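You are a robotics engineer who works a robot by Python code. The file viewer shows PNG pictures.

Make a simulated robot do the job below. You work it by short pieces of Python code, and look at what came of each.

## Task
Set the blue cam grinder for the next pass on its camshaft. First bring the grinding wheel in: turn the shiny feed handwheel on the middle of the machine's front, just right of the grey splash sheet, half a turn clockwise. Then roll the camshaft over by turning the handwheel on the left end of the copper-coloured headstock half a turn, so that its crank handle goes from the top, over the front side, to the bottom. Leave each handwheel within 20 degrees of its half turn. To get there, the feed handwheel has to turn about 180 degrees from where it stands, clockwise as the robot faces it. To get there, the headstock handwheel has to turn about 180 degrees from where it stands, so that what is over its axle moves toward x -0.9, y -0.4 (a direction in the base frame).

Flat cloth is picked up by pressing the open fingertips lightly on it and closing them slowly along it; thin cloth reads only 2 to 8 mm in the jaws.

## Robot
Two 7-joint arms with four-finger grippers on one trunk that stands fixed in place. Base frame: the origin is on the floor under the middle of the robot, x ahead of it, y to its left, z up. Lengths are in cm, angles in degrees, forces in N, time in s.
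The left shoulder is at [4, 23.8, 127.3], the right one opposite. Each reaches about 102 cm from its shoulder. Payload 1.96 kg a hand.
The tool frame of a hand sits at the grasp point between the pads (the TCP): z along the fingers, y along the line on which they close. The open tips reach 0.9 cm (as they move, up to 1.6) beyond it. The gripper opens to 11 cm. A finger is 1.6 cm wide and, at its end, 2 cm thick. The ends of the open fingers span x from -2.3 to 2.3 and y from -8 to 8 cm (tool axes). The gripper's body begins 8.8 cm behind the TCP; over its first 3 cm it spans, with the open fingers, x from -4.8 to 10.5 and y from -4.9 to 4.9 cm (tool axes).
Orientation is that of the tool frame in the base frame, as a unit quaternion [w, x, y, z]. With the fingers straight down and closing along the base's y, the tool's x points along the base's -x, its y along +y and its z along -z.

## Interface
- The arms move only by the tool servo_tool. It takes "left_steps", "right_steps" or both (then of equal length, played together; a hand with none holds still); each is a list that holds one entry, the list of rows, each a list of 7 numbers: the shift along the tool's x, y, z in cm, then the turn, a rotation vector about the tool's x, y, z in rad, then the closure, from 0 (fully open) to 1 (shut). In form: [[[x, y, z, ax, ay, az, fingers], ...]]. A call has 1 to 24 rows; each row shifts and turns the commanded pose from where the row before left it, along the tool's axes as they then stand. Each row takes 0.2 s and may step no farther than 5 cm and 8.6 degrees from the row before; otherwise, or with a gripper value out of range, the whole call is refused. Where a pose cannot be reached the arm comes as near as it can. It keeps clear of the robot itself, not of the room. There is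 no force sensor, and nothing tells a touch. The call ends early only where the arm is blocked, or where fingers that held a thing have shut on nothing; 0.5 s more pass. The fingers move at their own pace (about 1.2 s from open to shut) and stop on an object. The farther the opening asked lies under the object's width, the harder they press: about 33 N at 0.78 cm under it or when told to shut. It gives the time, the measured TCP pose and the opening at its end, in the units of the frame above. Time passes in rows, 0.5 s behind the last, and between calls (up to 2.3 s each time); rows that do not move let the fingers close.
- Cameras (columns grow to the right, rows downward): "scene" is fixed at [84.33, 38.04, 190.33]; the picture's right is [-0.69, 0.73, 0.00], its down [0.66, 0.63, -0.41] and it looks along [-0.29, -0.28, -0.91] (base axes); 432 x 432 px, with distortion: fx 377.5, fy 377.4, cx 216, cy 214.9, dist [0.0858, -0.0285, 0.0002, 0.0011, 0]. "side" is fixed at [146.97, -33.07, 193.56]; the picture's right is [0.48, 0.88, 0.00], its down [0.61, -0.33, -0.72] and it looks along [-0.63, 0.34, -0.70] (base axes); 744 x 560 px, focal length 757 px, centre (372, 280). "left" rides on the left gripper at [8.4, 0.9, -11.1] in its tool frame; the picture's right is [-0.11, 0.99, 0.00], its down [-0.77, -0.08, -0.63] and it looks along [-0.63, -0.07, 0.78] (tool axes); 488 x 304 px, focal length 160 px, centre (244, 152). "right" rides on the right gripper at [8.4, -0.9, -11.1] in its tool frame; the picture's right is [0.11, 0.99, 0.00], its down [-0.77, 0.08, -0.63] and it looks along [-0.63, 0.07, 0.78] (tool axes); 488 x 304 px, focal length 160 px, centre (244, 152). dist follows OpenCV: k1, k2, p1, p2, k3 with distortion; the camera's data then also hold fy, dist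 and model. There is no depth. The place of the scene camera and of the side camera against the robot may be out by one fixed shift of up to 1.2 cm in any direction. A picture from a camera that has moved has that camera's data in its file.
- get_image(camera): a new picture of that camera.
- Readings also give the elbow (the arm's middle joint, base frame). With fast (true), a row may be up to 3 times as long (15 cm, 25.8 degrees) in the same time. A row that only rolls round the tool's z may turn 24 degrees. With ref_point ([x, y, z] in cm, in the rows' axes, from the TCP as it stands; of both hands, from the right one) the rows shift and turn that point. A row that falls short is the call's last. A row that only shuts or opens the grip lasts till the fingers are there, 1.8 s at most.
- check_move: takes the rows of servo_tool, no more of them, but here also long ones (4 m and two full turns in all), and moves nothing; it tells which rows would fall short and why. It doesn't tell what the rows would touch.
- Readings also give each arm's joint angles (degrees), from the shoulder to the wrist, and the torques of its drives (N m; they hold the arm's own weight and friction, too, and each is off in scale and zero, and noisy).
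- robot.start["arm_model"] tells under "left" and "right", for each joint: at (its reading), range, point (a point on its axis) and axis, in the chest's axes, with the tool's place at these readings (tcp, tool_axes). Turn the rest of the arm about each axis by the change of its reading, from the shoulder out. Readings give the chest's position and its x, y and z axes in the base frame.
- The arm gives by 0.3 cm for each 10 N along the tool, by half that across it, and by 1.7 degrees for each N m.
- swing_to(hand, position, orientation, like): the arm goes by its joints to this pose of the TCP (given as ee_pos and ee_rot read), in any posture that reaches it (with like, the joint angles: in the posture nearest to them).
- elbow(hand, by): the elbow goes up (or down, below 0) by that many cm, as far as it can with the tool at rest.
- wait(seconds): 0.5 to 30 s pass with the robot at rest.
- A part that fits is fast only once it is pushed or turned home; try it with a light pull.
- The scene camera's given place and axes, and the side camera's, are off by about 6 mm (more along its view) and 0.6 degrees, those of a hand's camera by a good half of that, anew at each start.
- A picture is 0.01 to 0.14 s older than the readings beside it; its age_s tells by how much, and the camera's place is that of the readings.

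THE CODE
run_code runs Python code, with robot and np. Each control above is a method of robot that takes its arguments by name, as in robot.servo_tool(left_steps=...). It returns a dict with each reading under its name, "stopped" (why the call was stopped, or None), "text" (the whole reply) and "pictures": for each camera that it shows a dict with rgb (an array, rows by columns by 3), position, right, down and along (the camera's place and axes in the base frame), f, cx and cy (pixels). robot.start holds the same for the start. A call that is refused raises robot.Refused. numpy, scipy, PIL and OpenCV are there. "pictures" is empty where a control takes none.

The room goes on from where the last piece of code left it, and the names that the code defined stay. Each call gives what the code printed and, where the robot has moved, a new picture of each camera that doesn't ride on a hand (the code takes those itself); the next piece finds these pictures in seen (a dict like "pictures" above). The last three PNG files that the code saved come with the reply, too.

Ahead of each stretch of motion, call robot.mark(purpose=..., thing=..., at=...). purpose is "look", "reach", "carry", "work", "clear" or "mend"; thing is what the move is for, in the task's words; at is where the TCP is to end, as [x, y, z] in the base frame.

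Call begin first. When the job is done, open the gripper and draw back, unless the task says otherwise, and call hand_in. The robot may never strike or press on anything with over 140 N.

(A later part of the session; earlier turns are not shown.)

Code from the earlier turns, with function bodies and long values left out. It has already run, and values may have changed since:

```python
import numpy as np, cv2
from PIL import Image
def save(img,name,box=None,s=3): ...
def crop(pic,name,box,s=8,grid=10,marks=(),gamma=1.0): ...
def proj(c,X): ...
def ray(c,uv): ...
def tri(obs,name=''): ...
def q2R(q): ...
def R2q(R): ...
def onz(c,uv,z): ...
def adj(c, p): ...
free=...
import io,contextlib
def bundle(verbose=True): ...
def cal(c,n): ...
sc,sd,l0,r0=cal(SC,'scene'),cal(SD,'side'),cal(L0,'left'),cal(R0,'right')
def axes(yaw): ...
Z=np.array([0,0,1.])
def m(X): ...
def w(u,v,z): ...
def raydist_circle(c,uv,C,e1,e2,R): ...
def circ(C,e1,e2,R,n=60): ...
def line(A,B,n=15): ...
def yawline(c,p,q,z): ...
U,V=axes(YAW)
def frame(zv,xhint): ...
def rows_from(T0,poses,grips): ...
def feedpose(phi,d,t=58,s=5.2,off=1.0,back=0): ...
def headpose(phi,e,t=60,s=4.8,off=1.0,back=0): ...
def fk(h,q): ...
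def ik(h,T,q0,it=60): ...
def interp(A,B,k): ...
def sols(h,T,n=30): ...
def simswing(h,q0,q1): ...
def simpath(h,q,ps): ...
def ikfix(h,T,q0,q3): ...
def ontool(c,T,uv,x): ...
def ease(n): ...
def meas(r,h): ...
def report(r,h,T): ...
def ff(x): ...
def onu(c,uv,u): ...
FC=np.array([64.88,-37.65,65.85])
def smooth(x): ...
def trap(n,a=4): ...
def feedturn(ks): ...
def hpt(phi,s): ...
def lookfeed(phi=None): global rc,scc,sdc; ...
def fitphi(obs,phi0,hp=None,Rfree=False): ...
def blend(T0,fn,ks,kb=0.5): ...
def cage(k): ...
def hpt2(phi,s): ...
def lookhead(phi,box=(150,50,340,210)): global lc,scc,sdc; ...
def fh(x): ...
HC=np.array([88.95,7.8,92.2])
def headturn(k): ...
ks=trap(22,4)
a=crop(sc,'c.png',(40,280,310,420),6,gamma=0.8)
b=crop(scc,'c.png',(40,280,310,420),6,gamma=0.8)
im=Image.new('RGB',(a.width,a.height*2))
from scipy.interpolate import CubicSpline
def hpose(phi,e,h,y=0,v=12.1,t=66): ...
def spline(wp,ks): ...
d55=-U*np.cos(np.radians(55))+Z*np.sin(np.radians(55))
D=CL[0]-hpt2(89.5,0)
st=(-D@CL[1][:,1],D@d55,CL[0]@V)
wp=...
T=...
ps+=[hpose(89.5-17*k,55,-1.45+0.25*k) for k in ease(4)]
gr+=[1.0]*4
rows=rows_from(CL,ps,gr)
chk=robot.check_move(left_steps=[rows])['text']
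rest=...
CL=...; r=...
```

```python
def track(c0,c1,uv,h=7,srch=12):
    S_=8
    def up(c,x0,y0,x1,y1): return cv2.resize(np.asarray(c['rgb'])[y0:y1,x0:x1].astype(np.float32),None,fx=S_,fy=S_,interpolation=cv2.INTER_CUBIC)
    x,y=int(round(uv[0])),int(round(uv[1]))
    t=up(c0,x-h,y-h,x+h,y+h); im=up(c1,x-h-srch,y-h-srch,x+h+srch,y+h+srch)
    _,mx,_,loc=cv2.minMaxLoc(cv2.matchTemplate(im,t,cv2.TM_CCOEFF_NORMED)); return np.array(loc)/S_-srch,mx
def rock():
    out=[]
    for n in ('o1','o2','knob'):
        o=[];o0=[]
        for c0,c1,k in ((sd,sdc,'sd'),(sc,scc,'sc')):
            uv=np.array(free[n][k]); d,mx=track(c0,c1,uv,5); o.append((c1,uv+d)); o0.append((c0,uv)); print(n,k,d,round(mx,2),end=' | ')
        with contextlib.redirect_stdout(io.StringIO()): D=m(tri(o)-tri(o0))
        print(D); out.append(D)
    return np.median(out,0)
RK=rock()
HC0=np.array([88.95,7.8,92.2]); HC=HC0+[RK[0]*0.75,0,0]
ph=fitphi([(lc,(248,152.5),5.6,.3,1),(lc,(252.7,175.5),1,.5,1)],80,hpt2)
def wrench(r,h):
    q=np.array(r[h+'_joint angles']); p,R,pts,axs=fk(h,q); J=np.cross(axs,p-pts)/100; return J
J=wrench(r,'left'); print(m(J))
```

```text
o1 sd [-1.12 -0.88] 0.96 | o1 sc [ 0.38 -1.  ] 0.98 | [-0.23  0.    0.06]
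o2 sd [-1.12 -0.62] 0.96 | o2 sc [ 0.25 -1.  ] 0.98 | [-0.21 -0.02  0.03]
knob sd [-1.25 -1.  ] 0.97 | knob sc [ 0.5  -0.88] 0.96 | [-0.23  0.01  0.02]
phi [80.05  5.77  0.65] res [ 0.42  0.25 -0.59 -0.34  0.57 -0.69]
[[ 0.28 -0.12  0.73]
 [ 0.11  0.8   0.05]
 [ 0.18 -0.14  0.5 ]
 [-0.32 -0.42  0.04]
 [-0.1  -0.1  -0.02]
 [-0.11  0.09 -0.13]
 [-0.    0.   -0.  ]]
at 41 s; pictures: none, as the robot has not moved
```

```python
HC=HC0.copy()
ps=[hpose(72.5-58.5*k,55-21*smooth(k),-1.2) for k in trap(11,3)]
rows=rows_from(CL,ps,1.0)
rest=[hpose(20,45,2.8,v=12.5),hpose(20,72,2.8,v=12.5)]+[hpose(20-115*k,72-32*smooth(k),2.2,v=12.4) for k in np.linspace(0,1,8)]+[hpose(-90,40,18,v=20)]
simpath('left',np.array(r['left_joint angles']),ps[2::2]+rest)
chk=robot.check_move(left_steps=[rows+rows_from(ps[-1],rest,1.0)])['text']; print(chk)
if 'every row' in chk:
    robot.mark(purpose='work',thing='headstock handwheel',at=[float(v) for v in ps[-1][0]])
    r=robot.servo_tool(left_steps=[rows]); CL=ps[-1]; report(r,'left',CL)
    if r['stopped']: CL=meas(r,'left')
lookhead(20,(160,70,330,230))
RK=rock()
```

```text
[  74.   60.  -87.   85. -122.   43.  128.] 0.0 [ 28.  60. 121.]
[  70.   62.  -86.   91. -137.   38.  141.] 0.0 [ 27.  61. 119.]
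[  63.   63.  -82.   94. -157.   36.  154.] 0.0 [ 25.  62. 117.]
[  46.   60.  -62.   96. -164.   39.  148.] 0.015 [ 23.  61. 112.]
[  41.   59.  -54.   96. -164.   40.  143.] 0.009 [ 22.  60. 109.]
[  50.   63.  -60.  101. -148.   50.  136.] 0.001 [ 22.  62. 114.]
[  65.   58.  -67.   83. -117.   71.  110.] 0.0 [ 28.  60. 118.]
[  65.   58.  -67.   82. -117.   71.  110.] 0.0 [ 28.  60. 117.]
[  62.   58.  -67.   84. -118.   67.  112.] 0.0 [ 28.  60. 116.]
[  59.   59.  -66.   86. -122.   61.  116.] 0.0 [ 27.  60. 115.]
[  55.   59.  -66.   88. -128.   53.  122.] 0.0 [ 26.  60. 114.]
[  51.   58.  -65.   88. -136.   46.  128.] 0.0 [ 25.  60. 112.]
[  48.   57.  -63.   87. -144.   40.  133.] 0.0 [ 25.  59. 111.]
[  46.   55.  -61.   84. -149.   35.  135.] 0.0 [ 25.  59. 109.]
[  46.   54.  -61.   80. -148.   32.  134.] 0.0 [ 26.  58. 109.]
[  37.   76.  -54.  112. -156.   41.  148.] 0.0 [ 13.  66. 118.]
every row is in reach
stopped None t 44.0 uvz [84.49 11.81 93.93] err [ 0.64 -0.29  0.88] rot err [-0.45  0.14 -0.51] gap 0.15 
 q [39.5, 57.4, -50.2, 95.2, -163.1, 41.3, 139.9] tau [9.36, 12.67, 2.45, 4.42, 1.07, 1.37, -0.34] elbow [22.15, 59.7, 108.49]
o1 sd [0. 0.] 1.0 | o1 sc [0. 0.] 1.0 | [0. 0. 0.]
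o2 sd [0.   0.12] 0.97 | o2 sc [0. 0.] 1.0 | [ 0.    0.   -0.03]
knob sd [ 0.   -0.12] 0.98 | knob sc [0. 0.] 0.99 | [-0.    0.01  0.02]
at 44 s; pictures: scene, side, a.png, b.png, c.png
```

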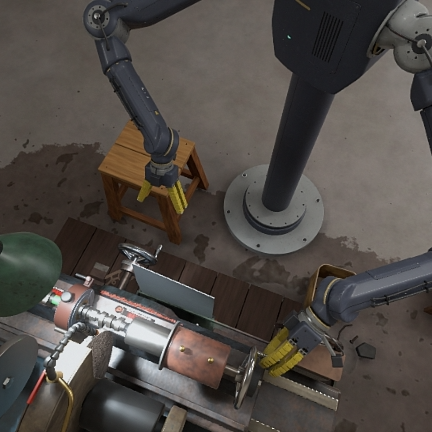

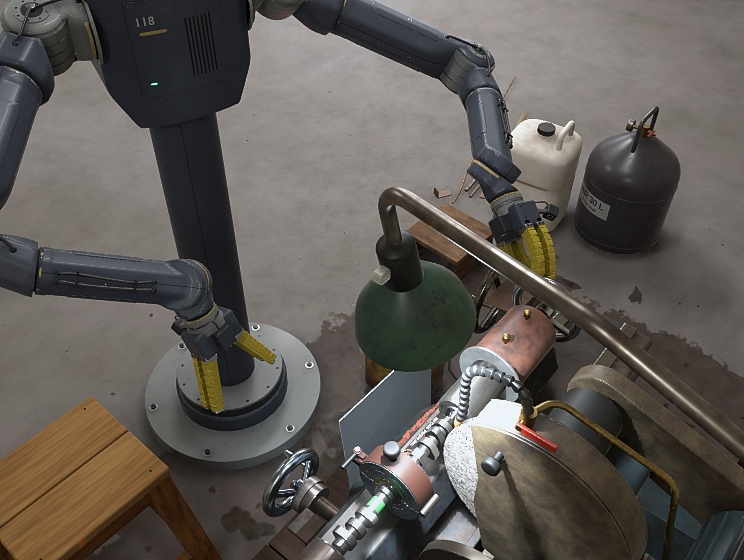

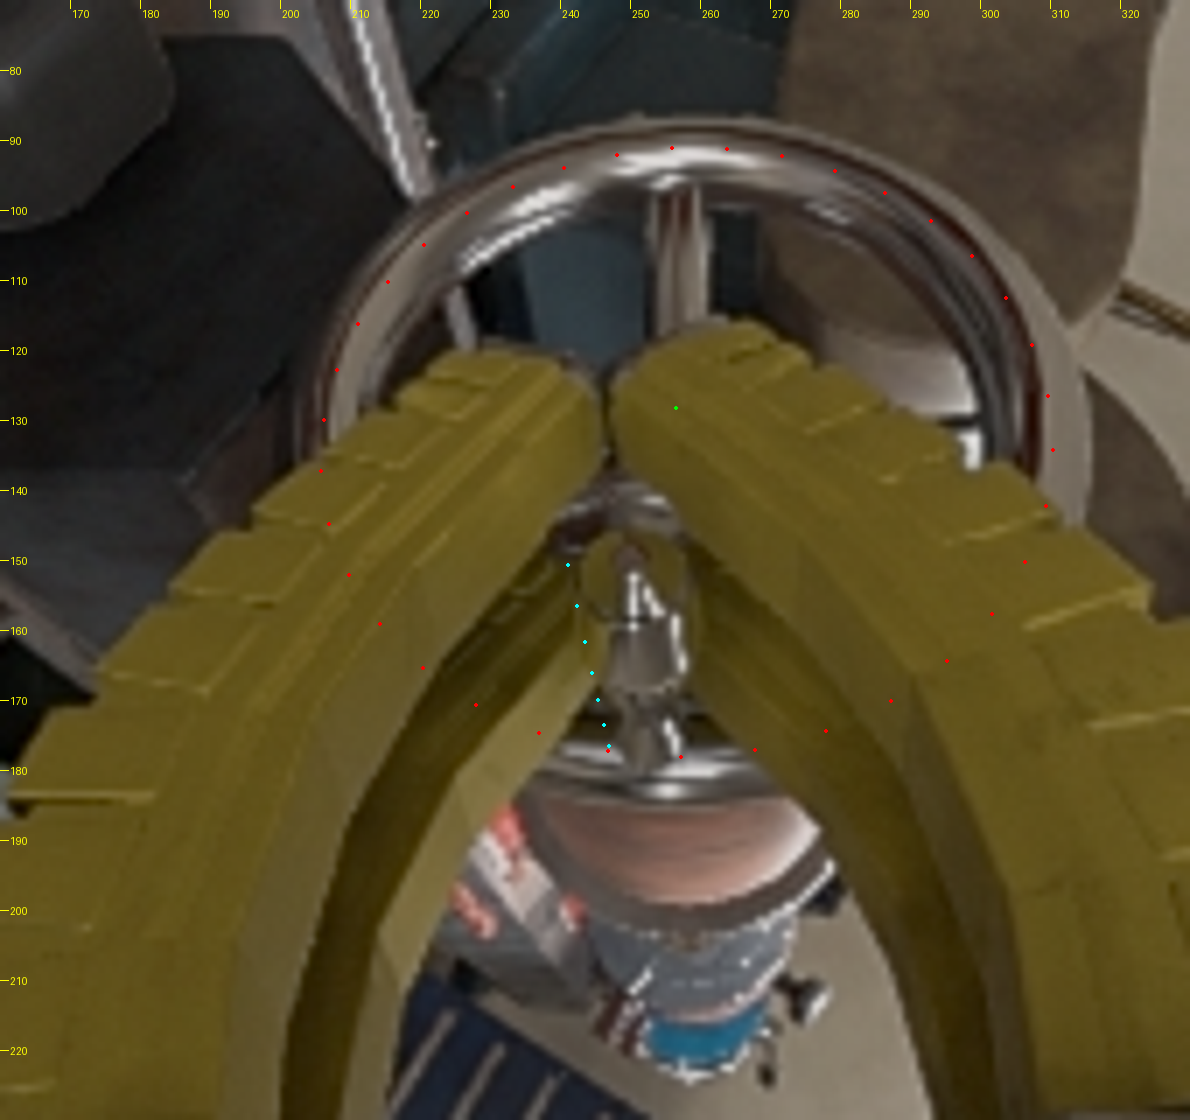

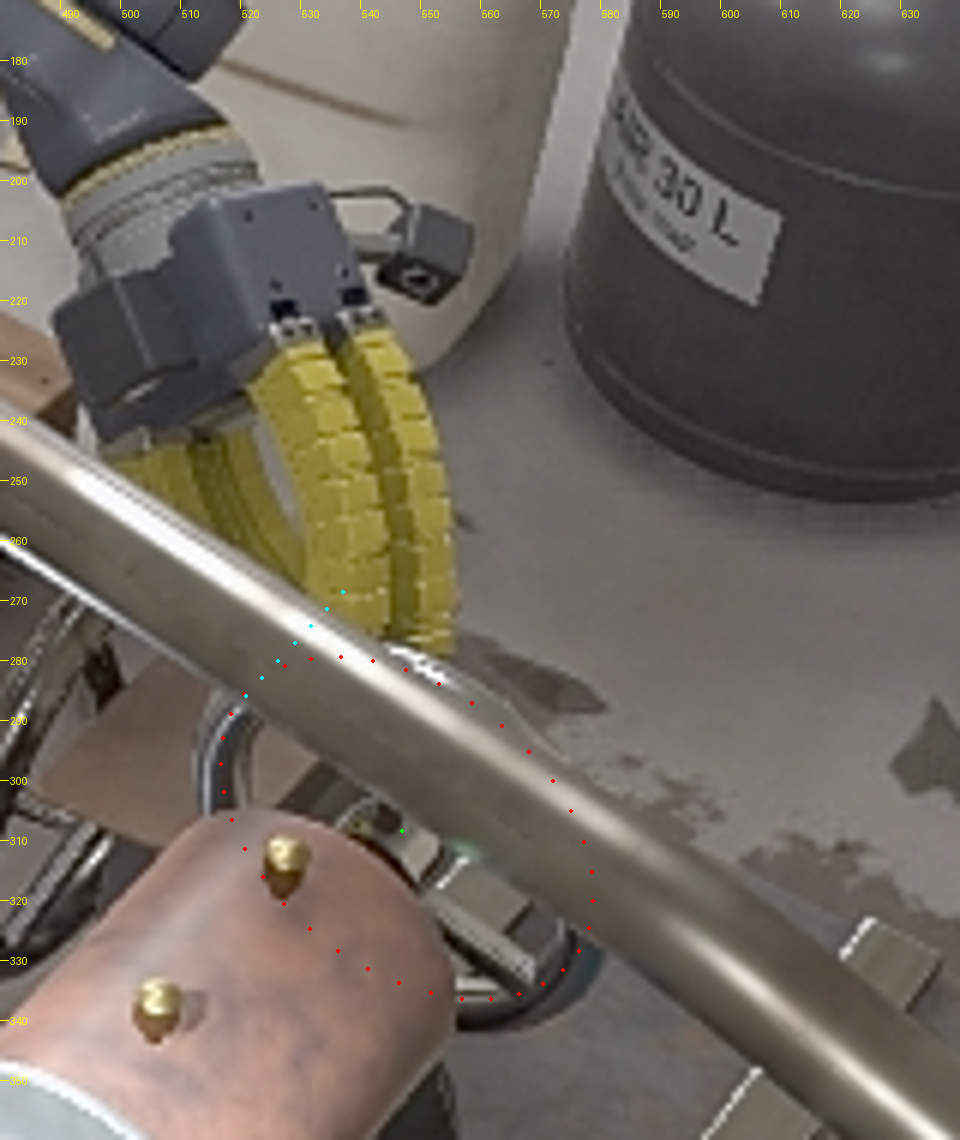

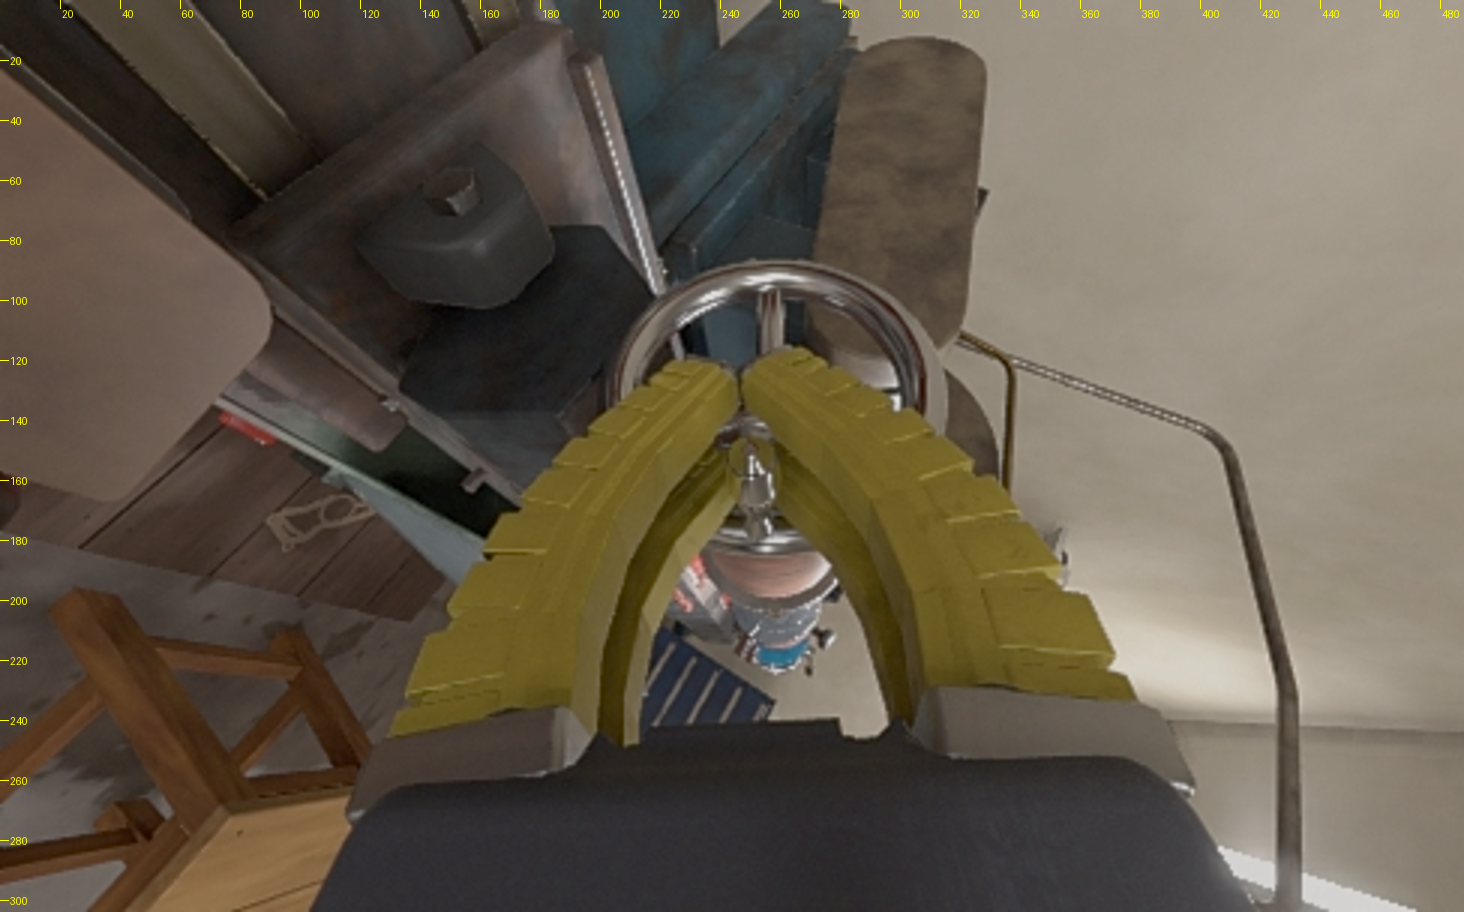

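```python
ph=fitphi([(lc,(250.3,152.8),5.6,.3,1),(lc,(253,175),1,.5,1)],25,hpt2)
ph=float(np.clip(ph,24,30))
a0=hpose(ph,34,-1.4,v=12.2)
ps=[interp(CL,a0,0.5),a0]; gr=[0.72,0.72]
n=10
for i,k in enumerate(trap(n,3)):
    b=smooth((i+0.6)/6); ps.append(hpose(ph,34+54*k,-1.4+4.6*b,v=12.2+0.8*b)); gr.append(0.72 if i<6 else 1.0)
rows=rows_from(CL,ps,gr)
def push(k): return hpose(ph+(-91-ph)*k,88-53*smooth((k-0.05)/0.95),1.35,v=12.3)
chk=robot.check_move(left_steps=[rows+rows_from(ps[-1],[push(k) for k in np.linspace(0,1,11)]+[hpose(-90,45,18,v=20)],1.0)])['text']; print(chk)
if 'every row' in chk:
    robot.mark(purpose='work',thing='headstock handwheel',at=[float(v) for v in ps[-1][0]])
    r=robot.servo_tool(left_steps=[rows]); CL=ps[-1]; report(r,'left',CL)
    if r['stopped']: CL=meas(r,'left')
lookhead(ph,(170,60,340,220))
RK=rock()
```

```text
phi [26.11  5.75  0.83] res [ 0.05  0.28 -0.07 -0.21  0.51 -0.35]
every row is in reach
stopped None t 46.8 uvz [83.2  13.03 98.22] err [0.   0.03 0.06] rot err [-0.24 -0.02 -0.06] gap 0.01 
 q [70.2, 51.3, -65.9, 65.7, -113.2, 92.3, 95.0] tau [31.34, 6.8, 11.26, 2.88, 0.24, -0.17, 0.09] elbow [32.7, 56.41, 118.48]
o1 sd [0. 0.] 0.99 | o1 sc [0. 0.] 1.0 | [0. 0. 0.]
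o2 sd [0.   0.12] 0.99 | o2 sc [0. 0.] 1.0 | [ 0.    0.   -0.03]
knob sd [ 0.   -0.12] 0.98 | knob sc [0. 0.] 0.99 | [-0.    0.01  0.02]
at 47 s; pictures: scene, side, a.png, b.png, c.png
```

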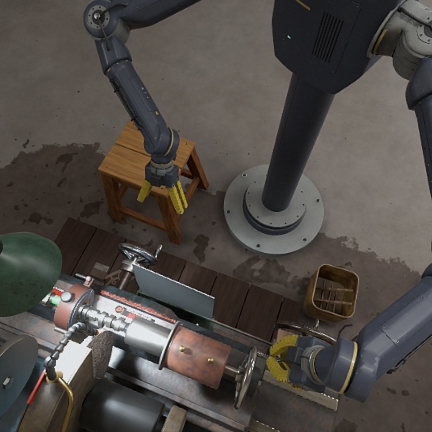

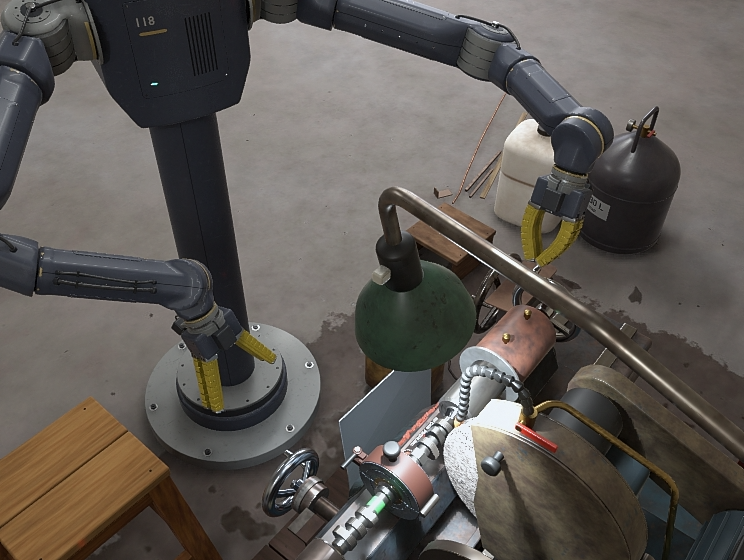

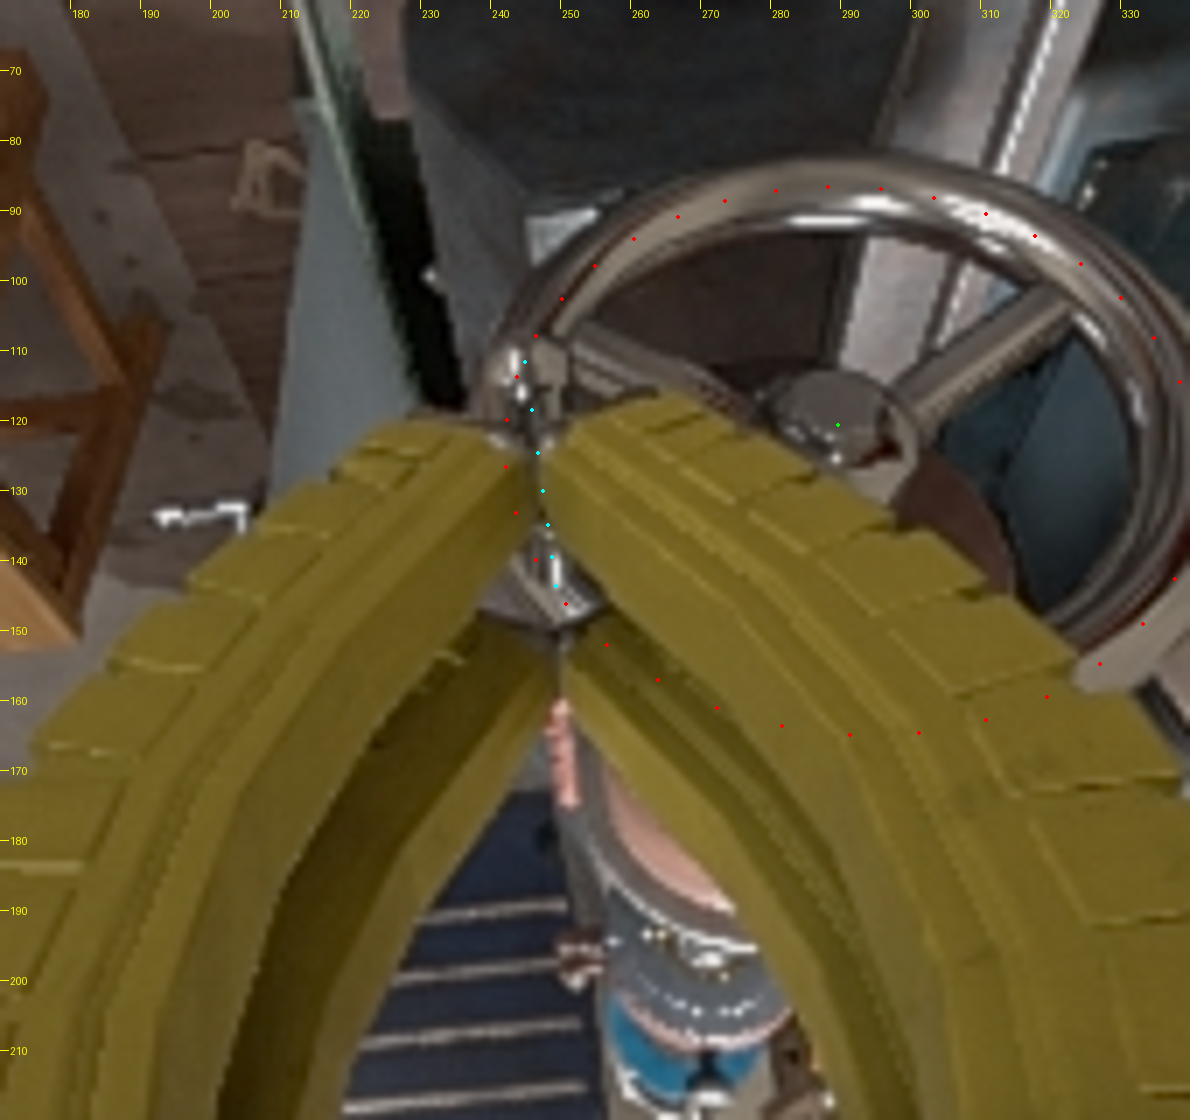

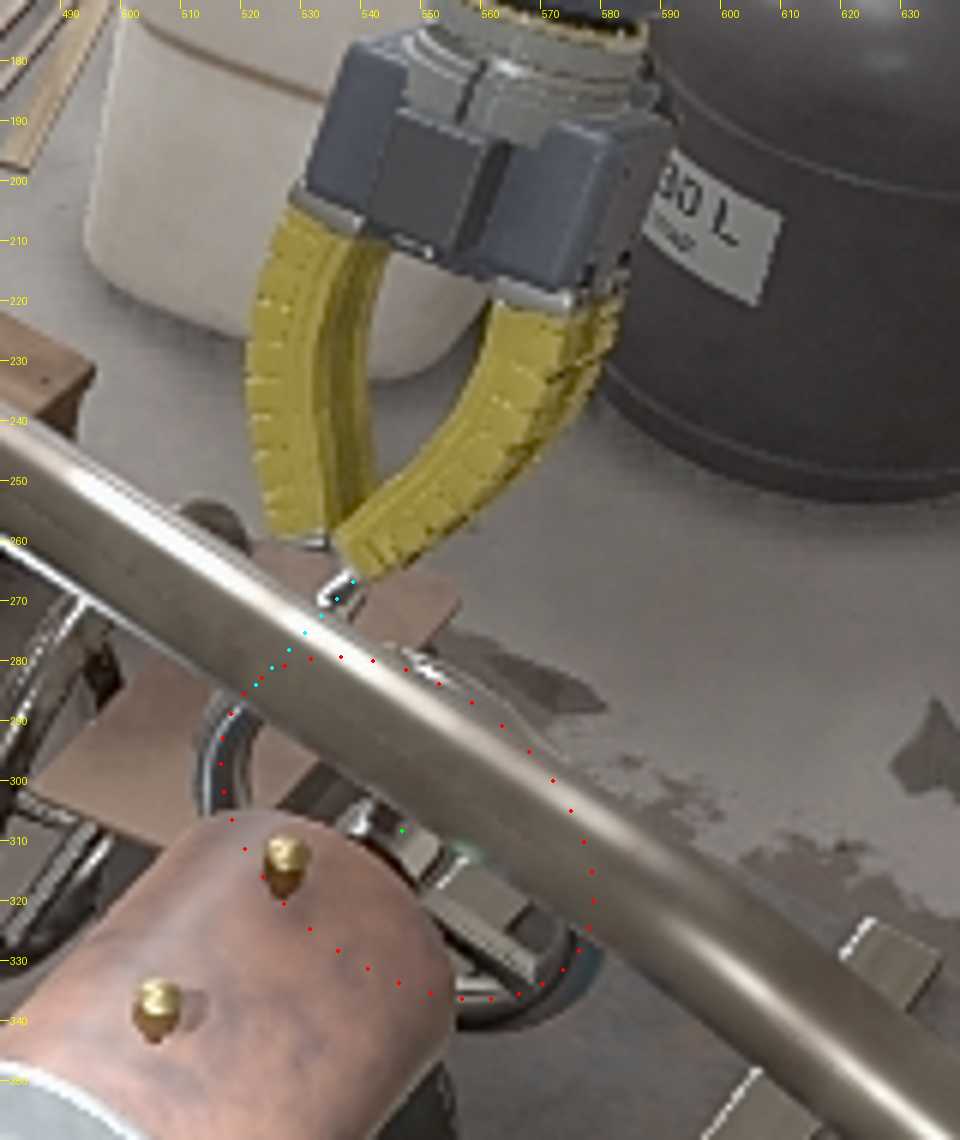

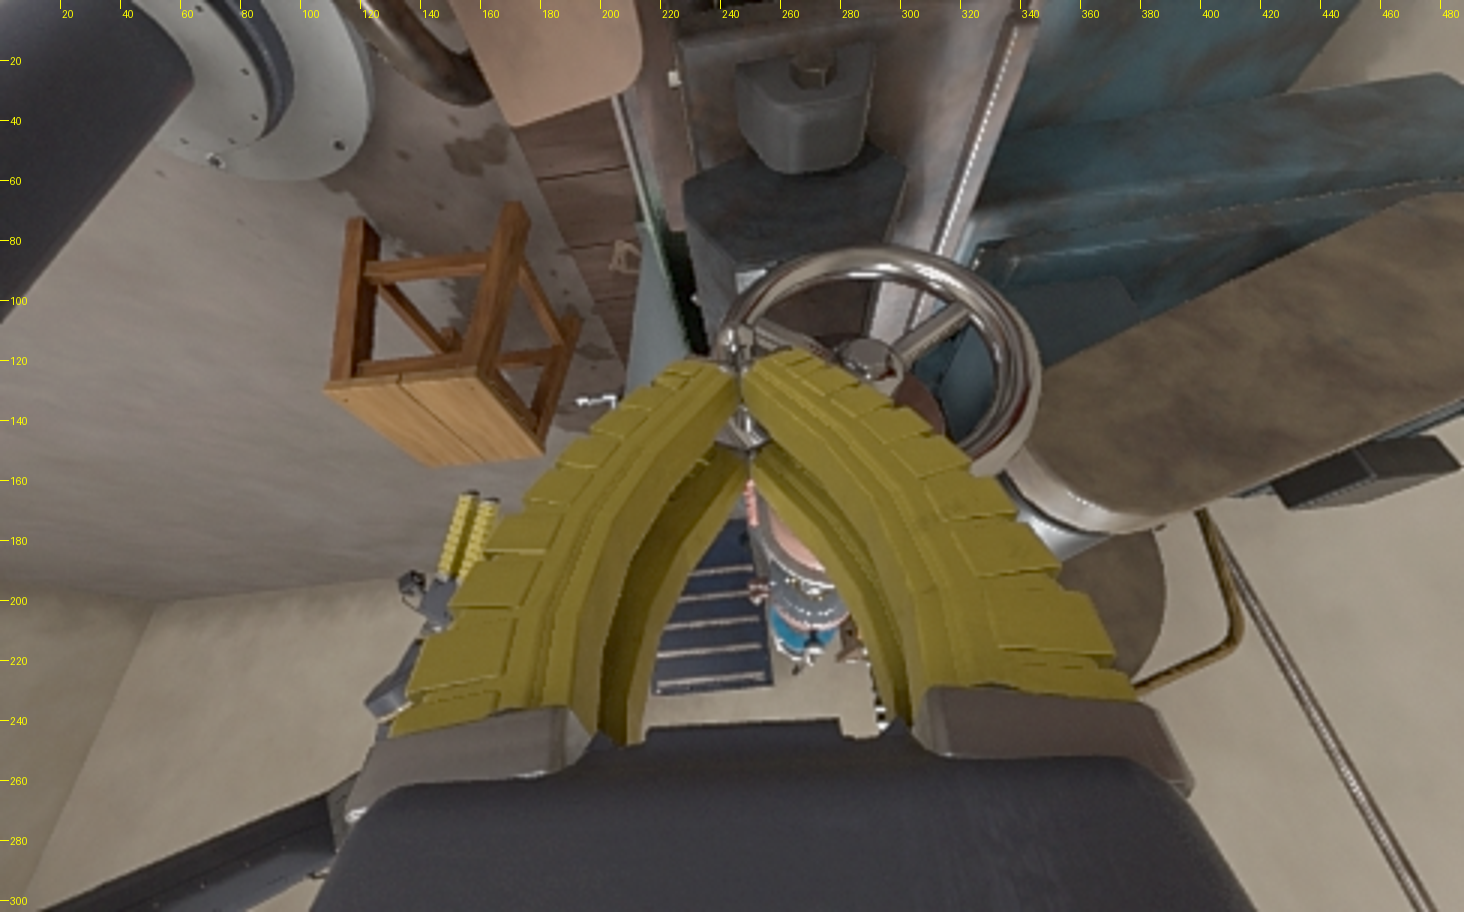

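```python
ps=[interp(CL,push(0),k) for k in (0.25,0.65,0.95)]+[push(k) for k in trap(18,3)]
rows=rows_from(CL,ps,1.0)
chk=robot.check_move(left_steps=[rows])['text']; print(chk)
if 'every row' in chk:
    robot.mark(purpose='work',thing='headstock handwheel',at=[float(v) for v in ps[-1][0]])
    r=robot.servo_tool(left_steps=[rows]); CL=ps[-1]; report(r,'left',CL)
    if r['stopped']: CL=meas(r,'left')
lookhead(-90,(170,80,340,240))
RK=rock()
```

```text
every row is in reach
stopped None t 51.3 uvz [87.28 12.54 86.29] err [-0.67  0.24 -0.41] rot err [ 0.31  0.57 -0.78] gap 0.41 
 q [37.5, 51.3, -49.7, 81.5, -157.2, 32.2, 134.0] tau [35.71, 15.17, 18.16, 4.24, -1.66, -2.96, -0.2] elbow [23.55, 56.6, 105.15]
o1 sd [0. 0.] 1.0 | o1 sc [0. 0.] 1.0 | [0. 0. 0.]
o2 sd [0. 0.] 1.0 | o2 sc [0. 0.] 1.0 | [0. 0. 0.]
knob sd [ 0.   -0.12] 0.98 | knob sc [0. 0.] 0.99 | [-0.    0.01  0.02]
at 51 s; pictures: scene, side, a.png, b.png, c.png
```

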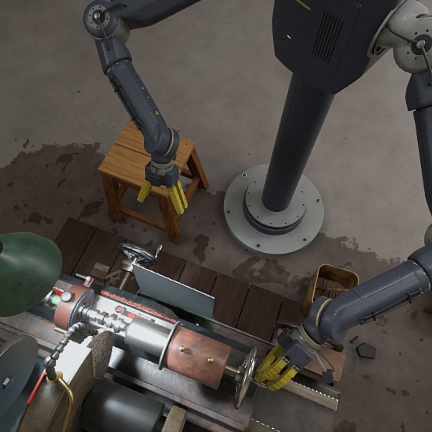

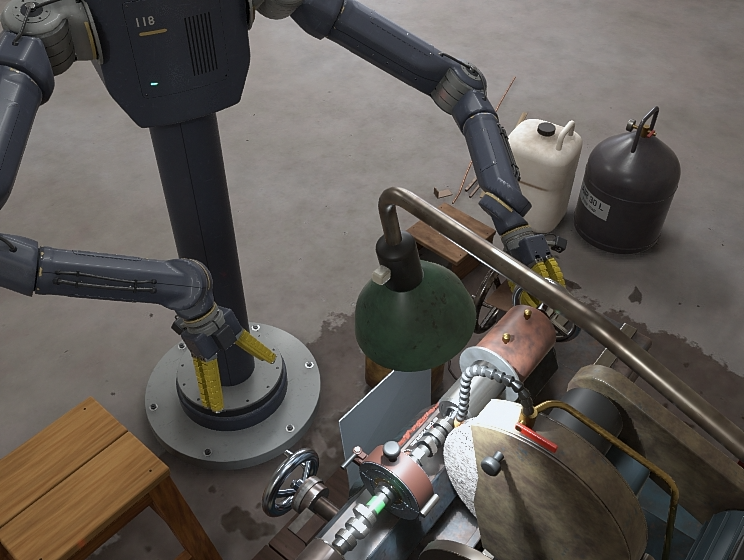

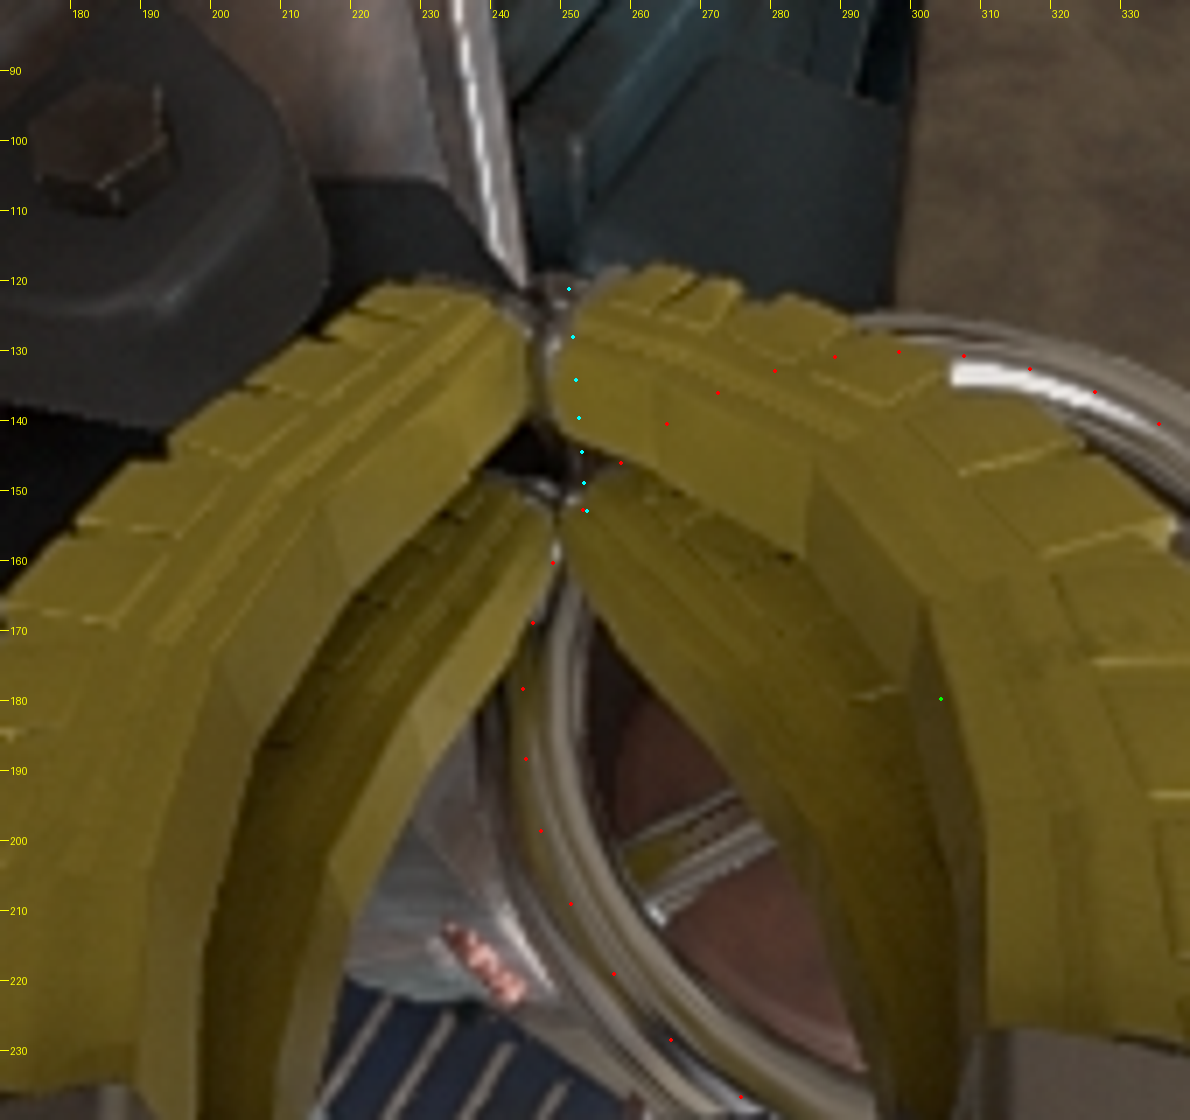

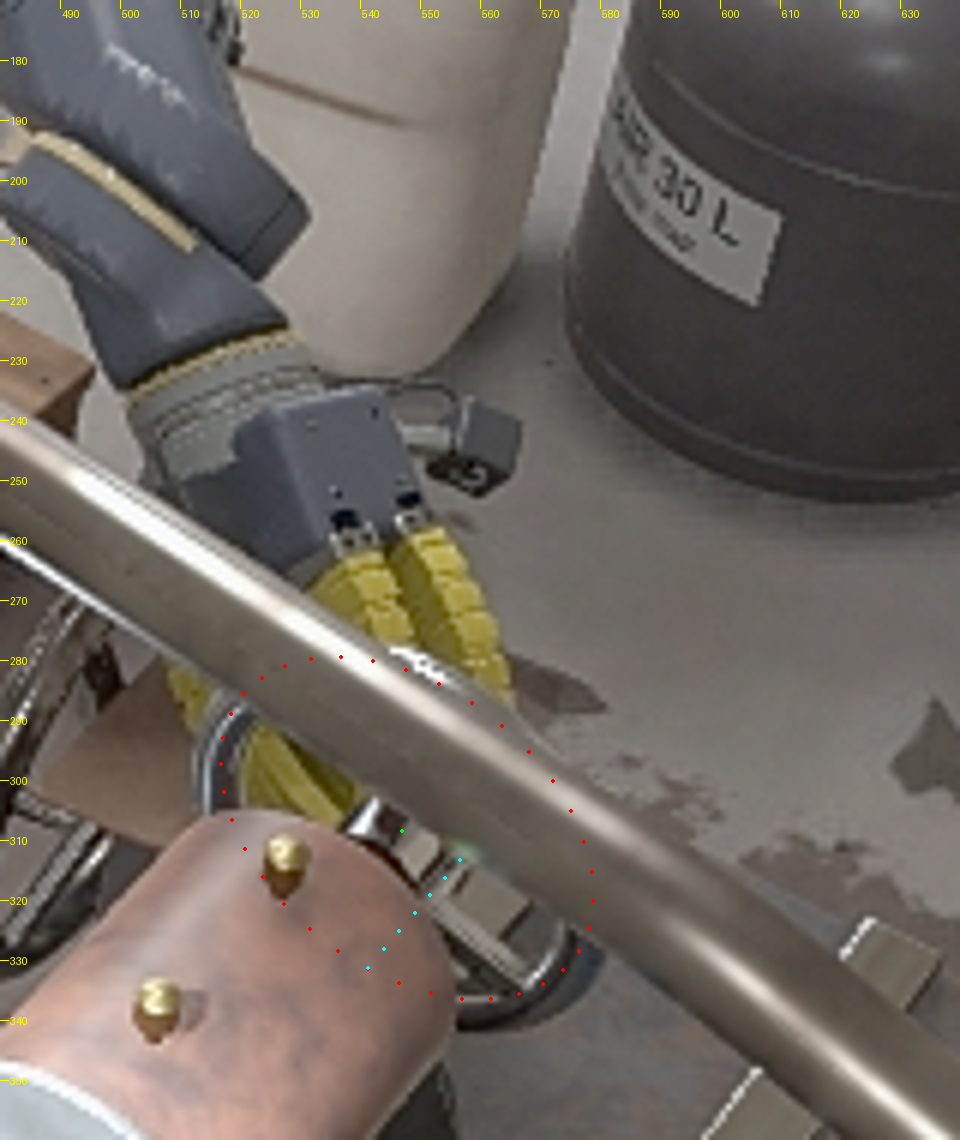

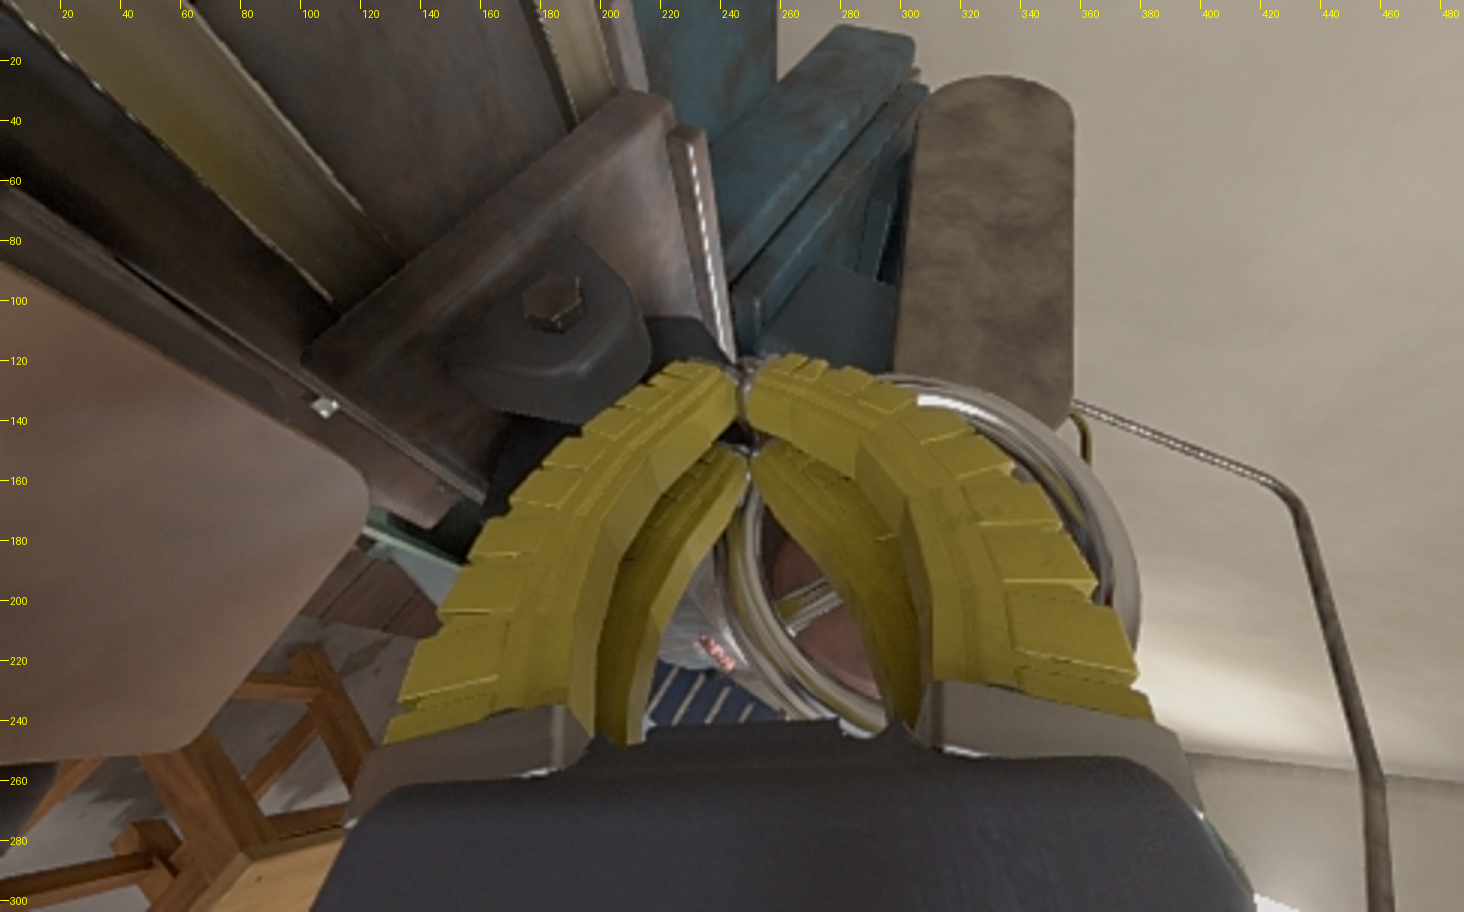

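```python
def onv(c,uv,v): d=ray(c,uv); return c['position']+d*(v-c['position']@V)/(d@V)
angs=[]
for uv,v in (((261.5,207),7.4),((277,198),6.8)):
    p=m(onv(lc,uv,v))-HC; angs.append(np.degrees(np.arctan2(p[2],-p[0]))-60)
print('handle angle from spoke',angs)
if abs(np.mean(angs)+90)<10:
    ks=ease(11)
    ps=[hpose(-91,35+20*smooth(k),1.35+19*k,v=12.3+9*k) for k in ks]
    gr=[1,1,1,1,0.85,0.65,0.45,0.25,0.1,0,0]
    rows=rows_from(CL,ps,gr)
    chk=robot.check_move(left_steps=[rows])['text']; print(chk)
    if 'every row' in chk:
        robot.mark(purpose='clear',thing='headstock handwheel',at=[float(v) for v in ps[-1][0]])
        r=robot.servo_tool(left_steps=[rows]); CL=ps[-1]; report(r,'left',CL)
    lookhead(-90,(190,70,330,180))
    rc=cal(robot.get_image(camera='right')['pictures']['right'],'right')
    crop(rc,'c.png',(160,70,330,170),8,gamma=0.8,marks=[(proj(rc,circ(w(*FC),V,Z,6.1,36)),'red'),(proj(rc,np.array([hpt(-152.4,s) for s in range(8)])),'cyan')])
```

```text
handle angle from spoke [np.float64(-87.45754391956078), np.float64(-87.82146401142909)]
every row is in reach
stopped None t 53.7 uvz [ 77.43  21.34 102.67] err [0.05 0.04 0.08] rot err [-0.23 -0.13 -0.24] gap 10.99 
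 q [48.8, 74.9, -51.3, 104.4, -125.2, 58.6, 119.2] tau [20.27, 15.06, 13.2, 1.55, -0.3, -0.71, 0.02] elbow [15.73, 66.06, 119.55]
at 54 s; pictures: scene, side, a.png, b.png, c.png
```

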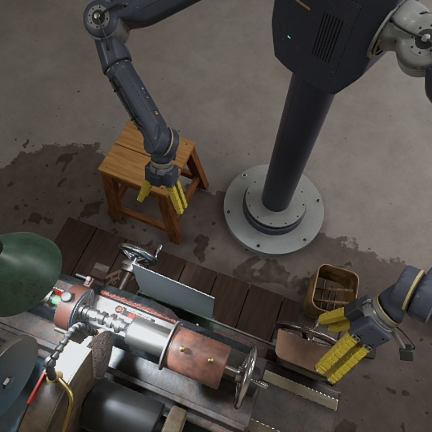

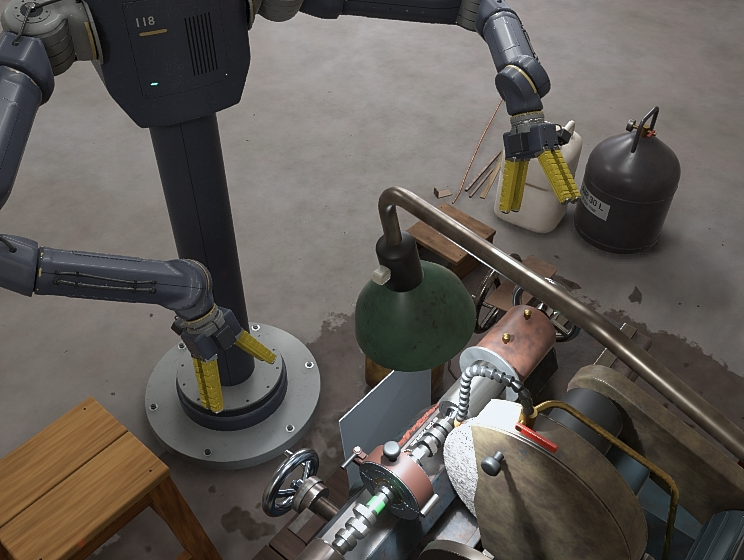

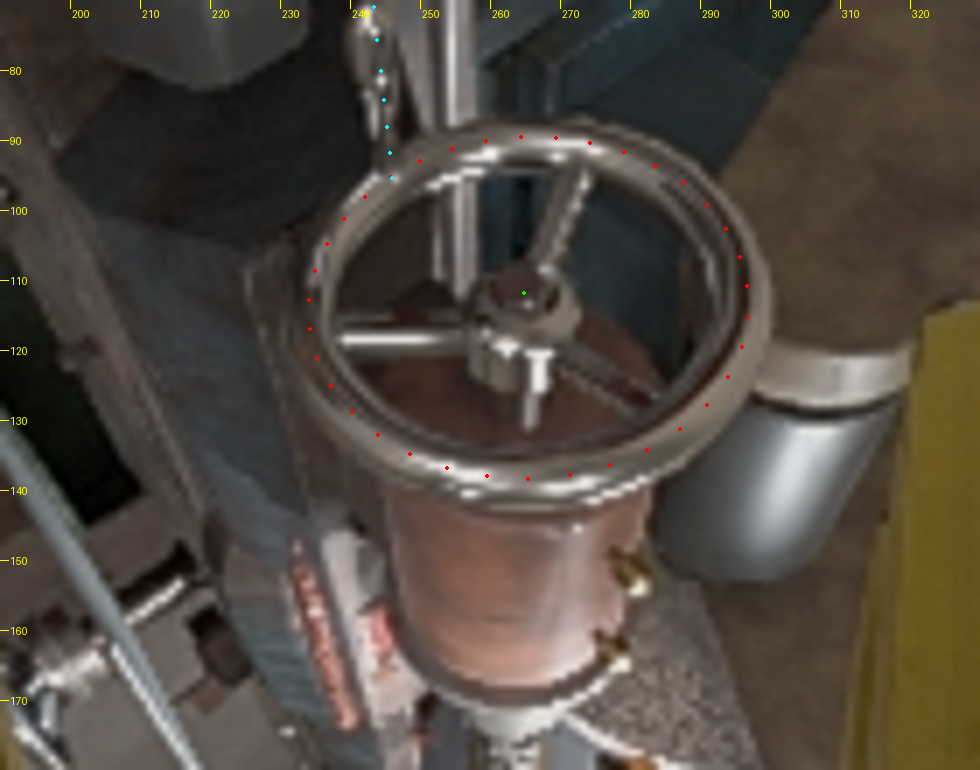

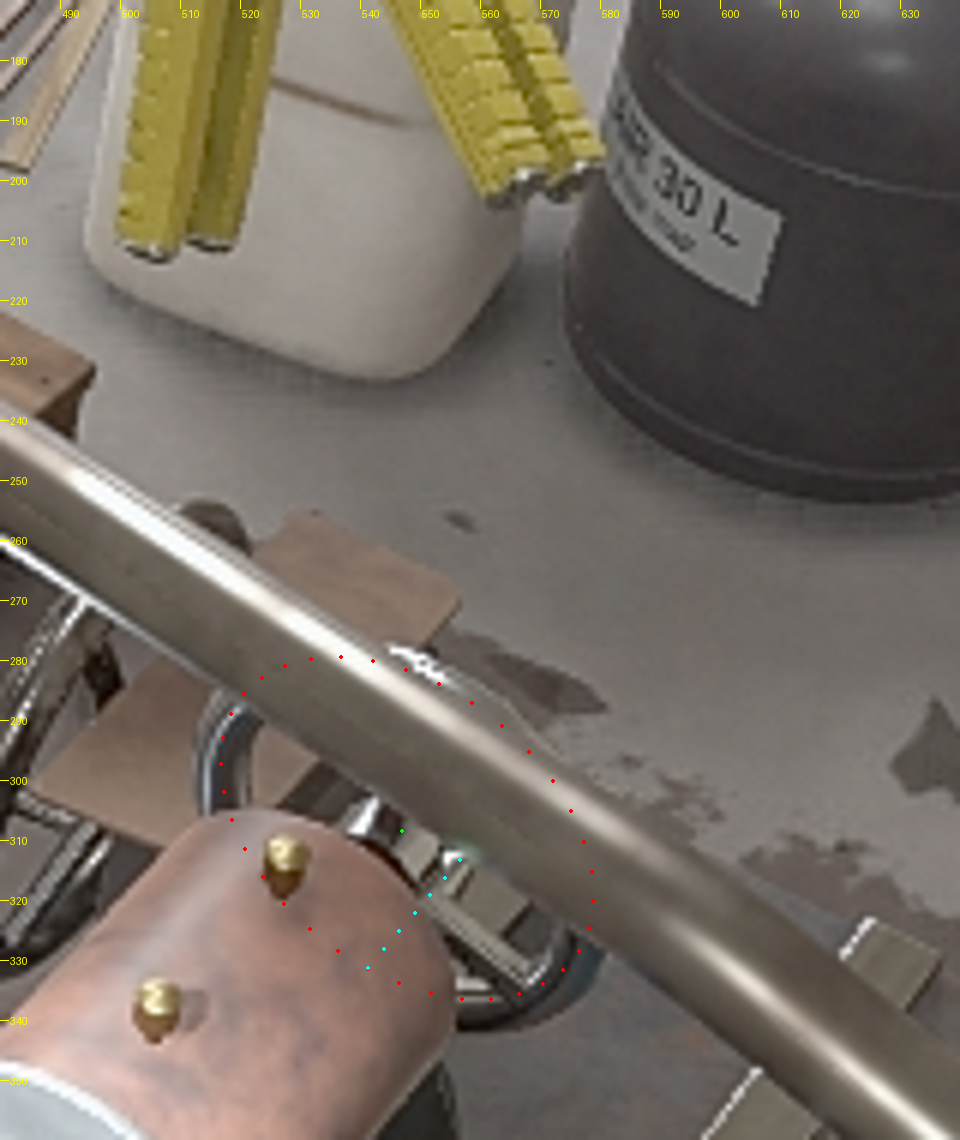

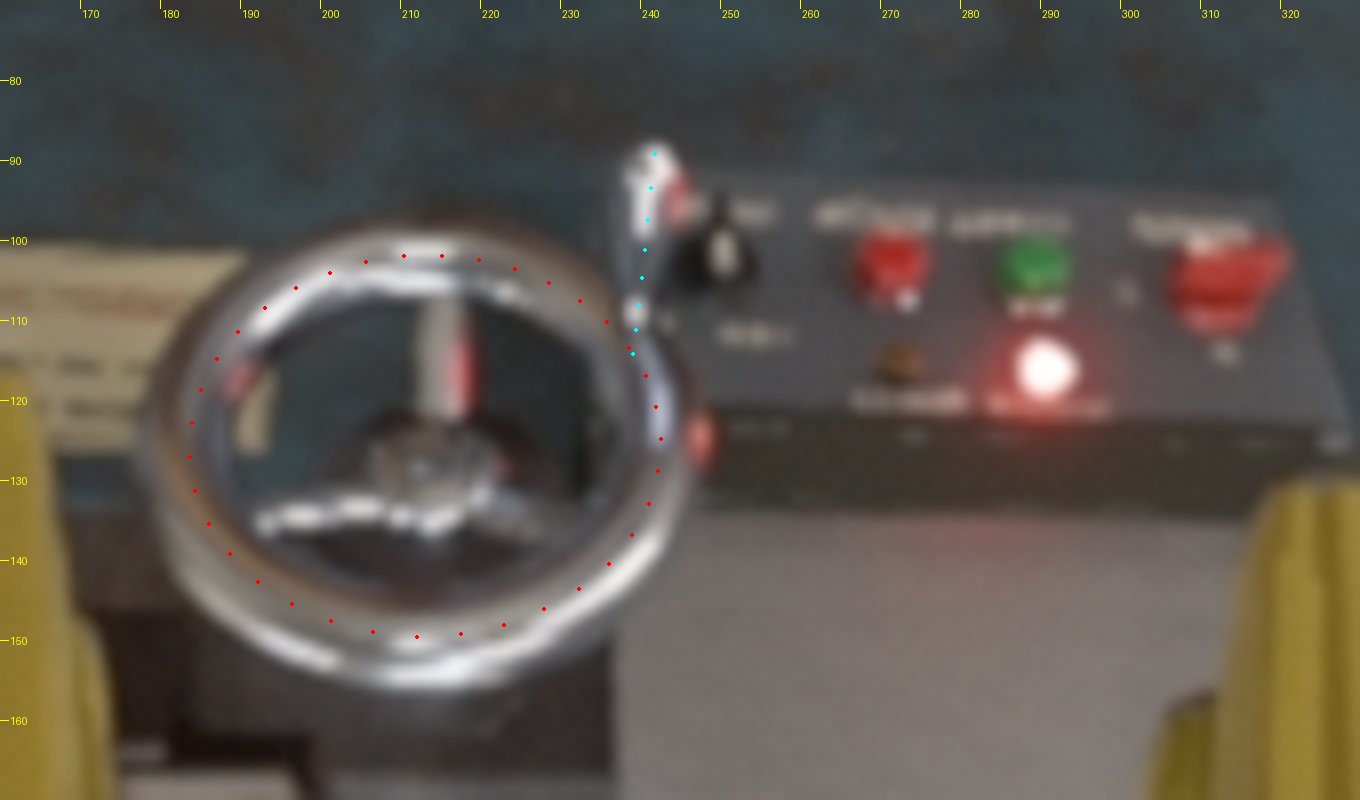

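Request:
hand_in()

```text
Handed in.
```

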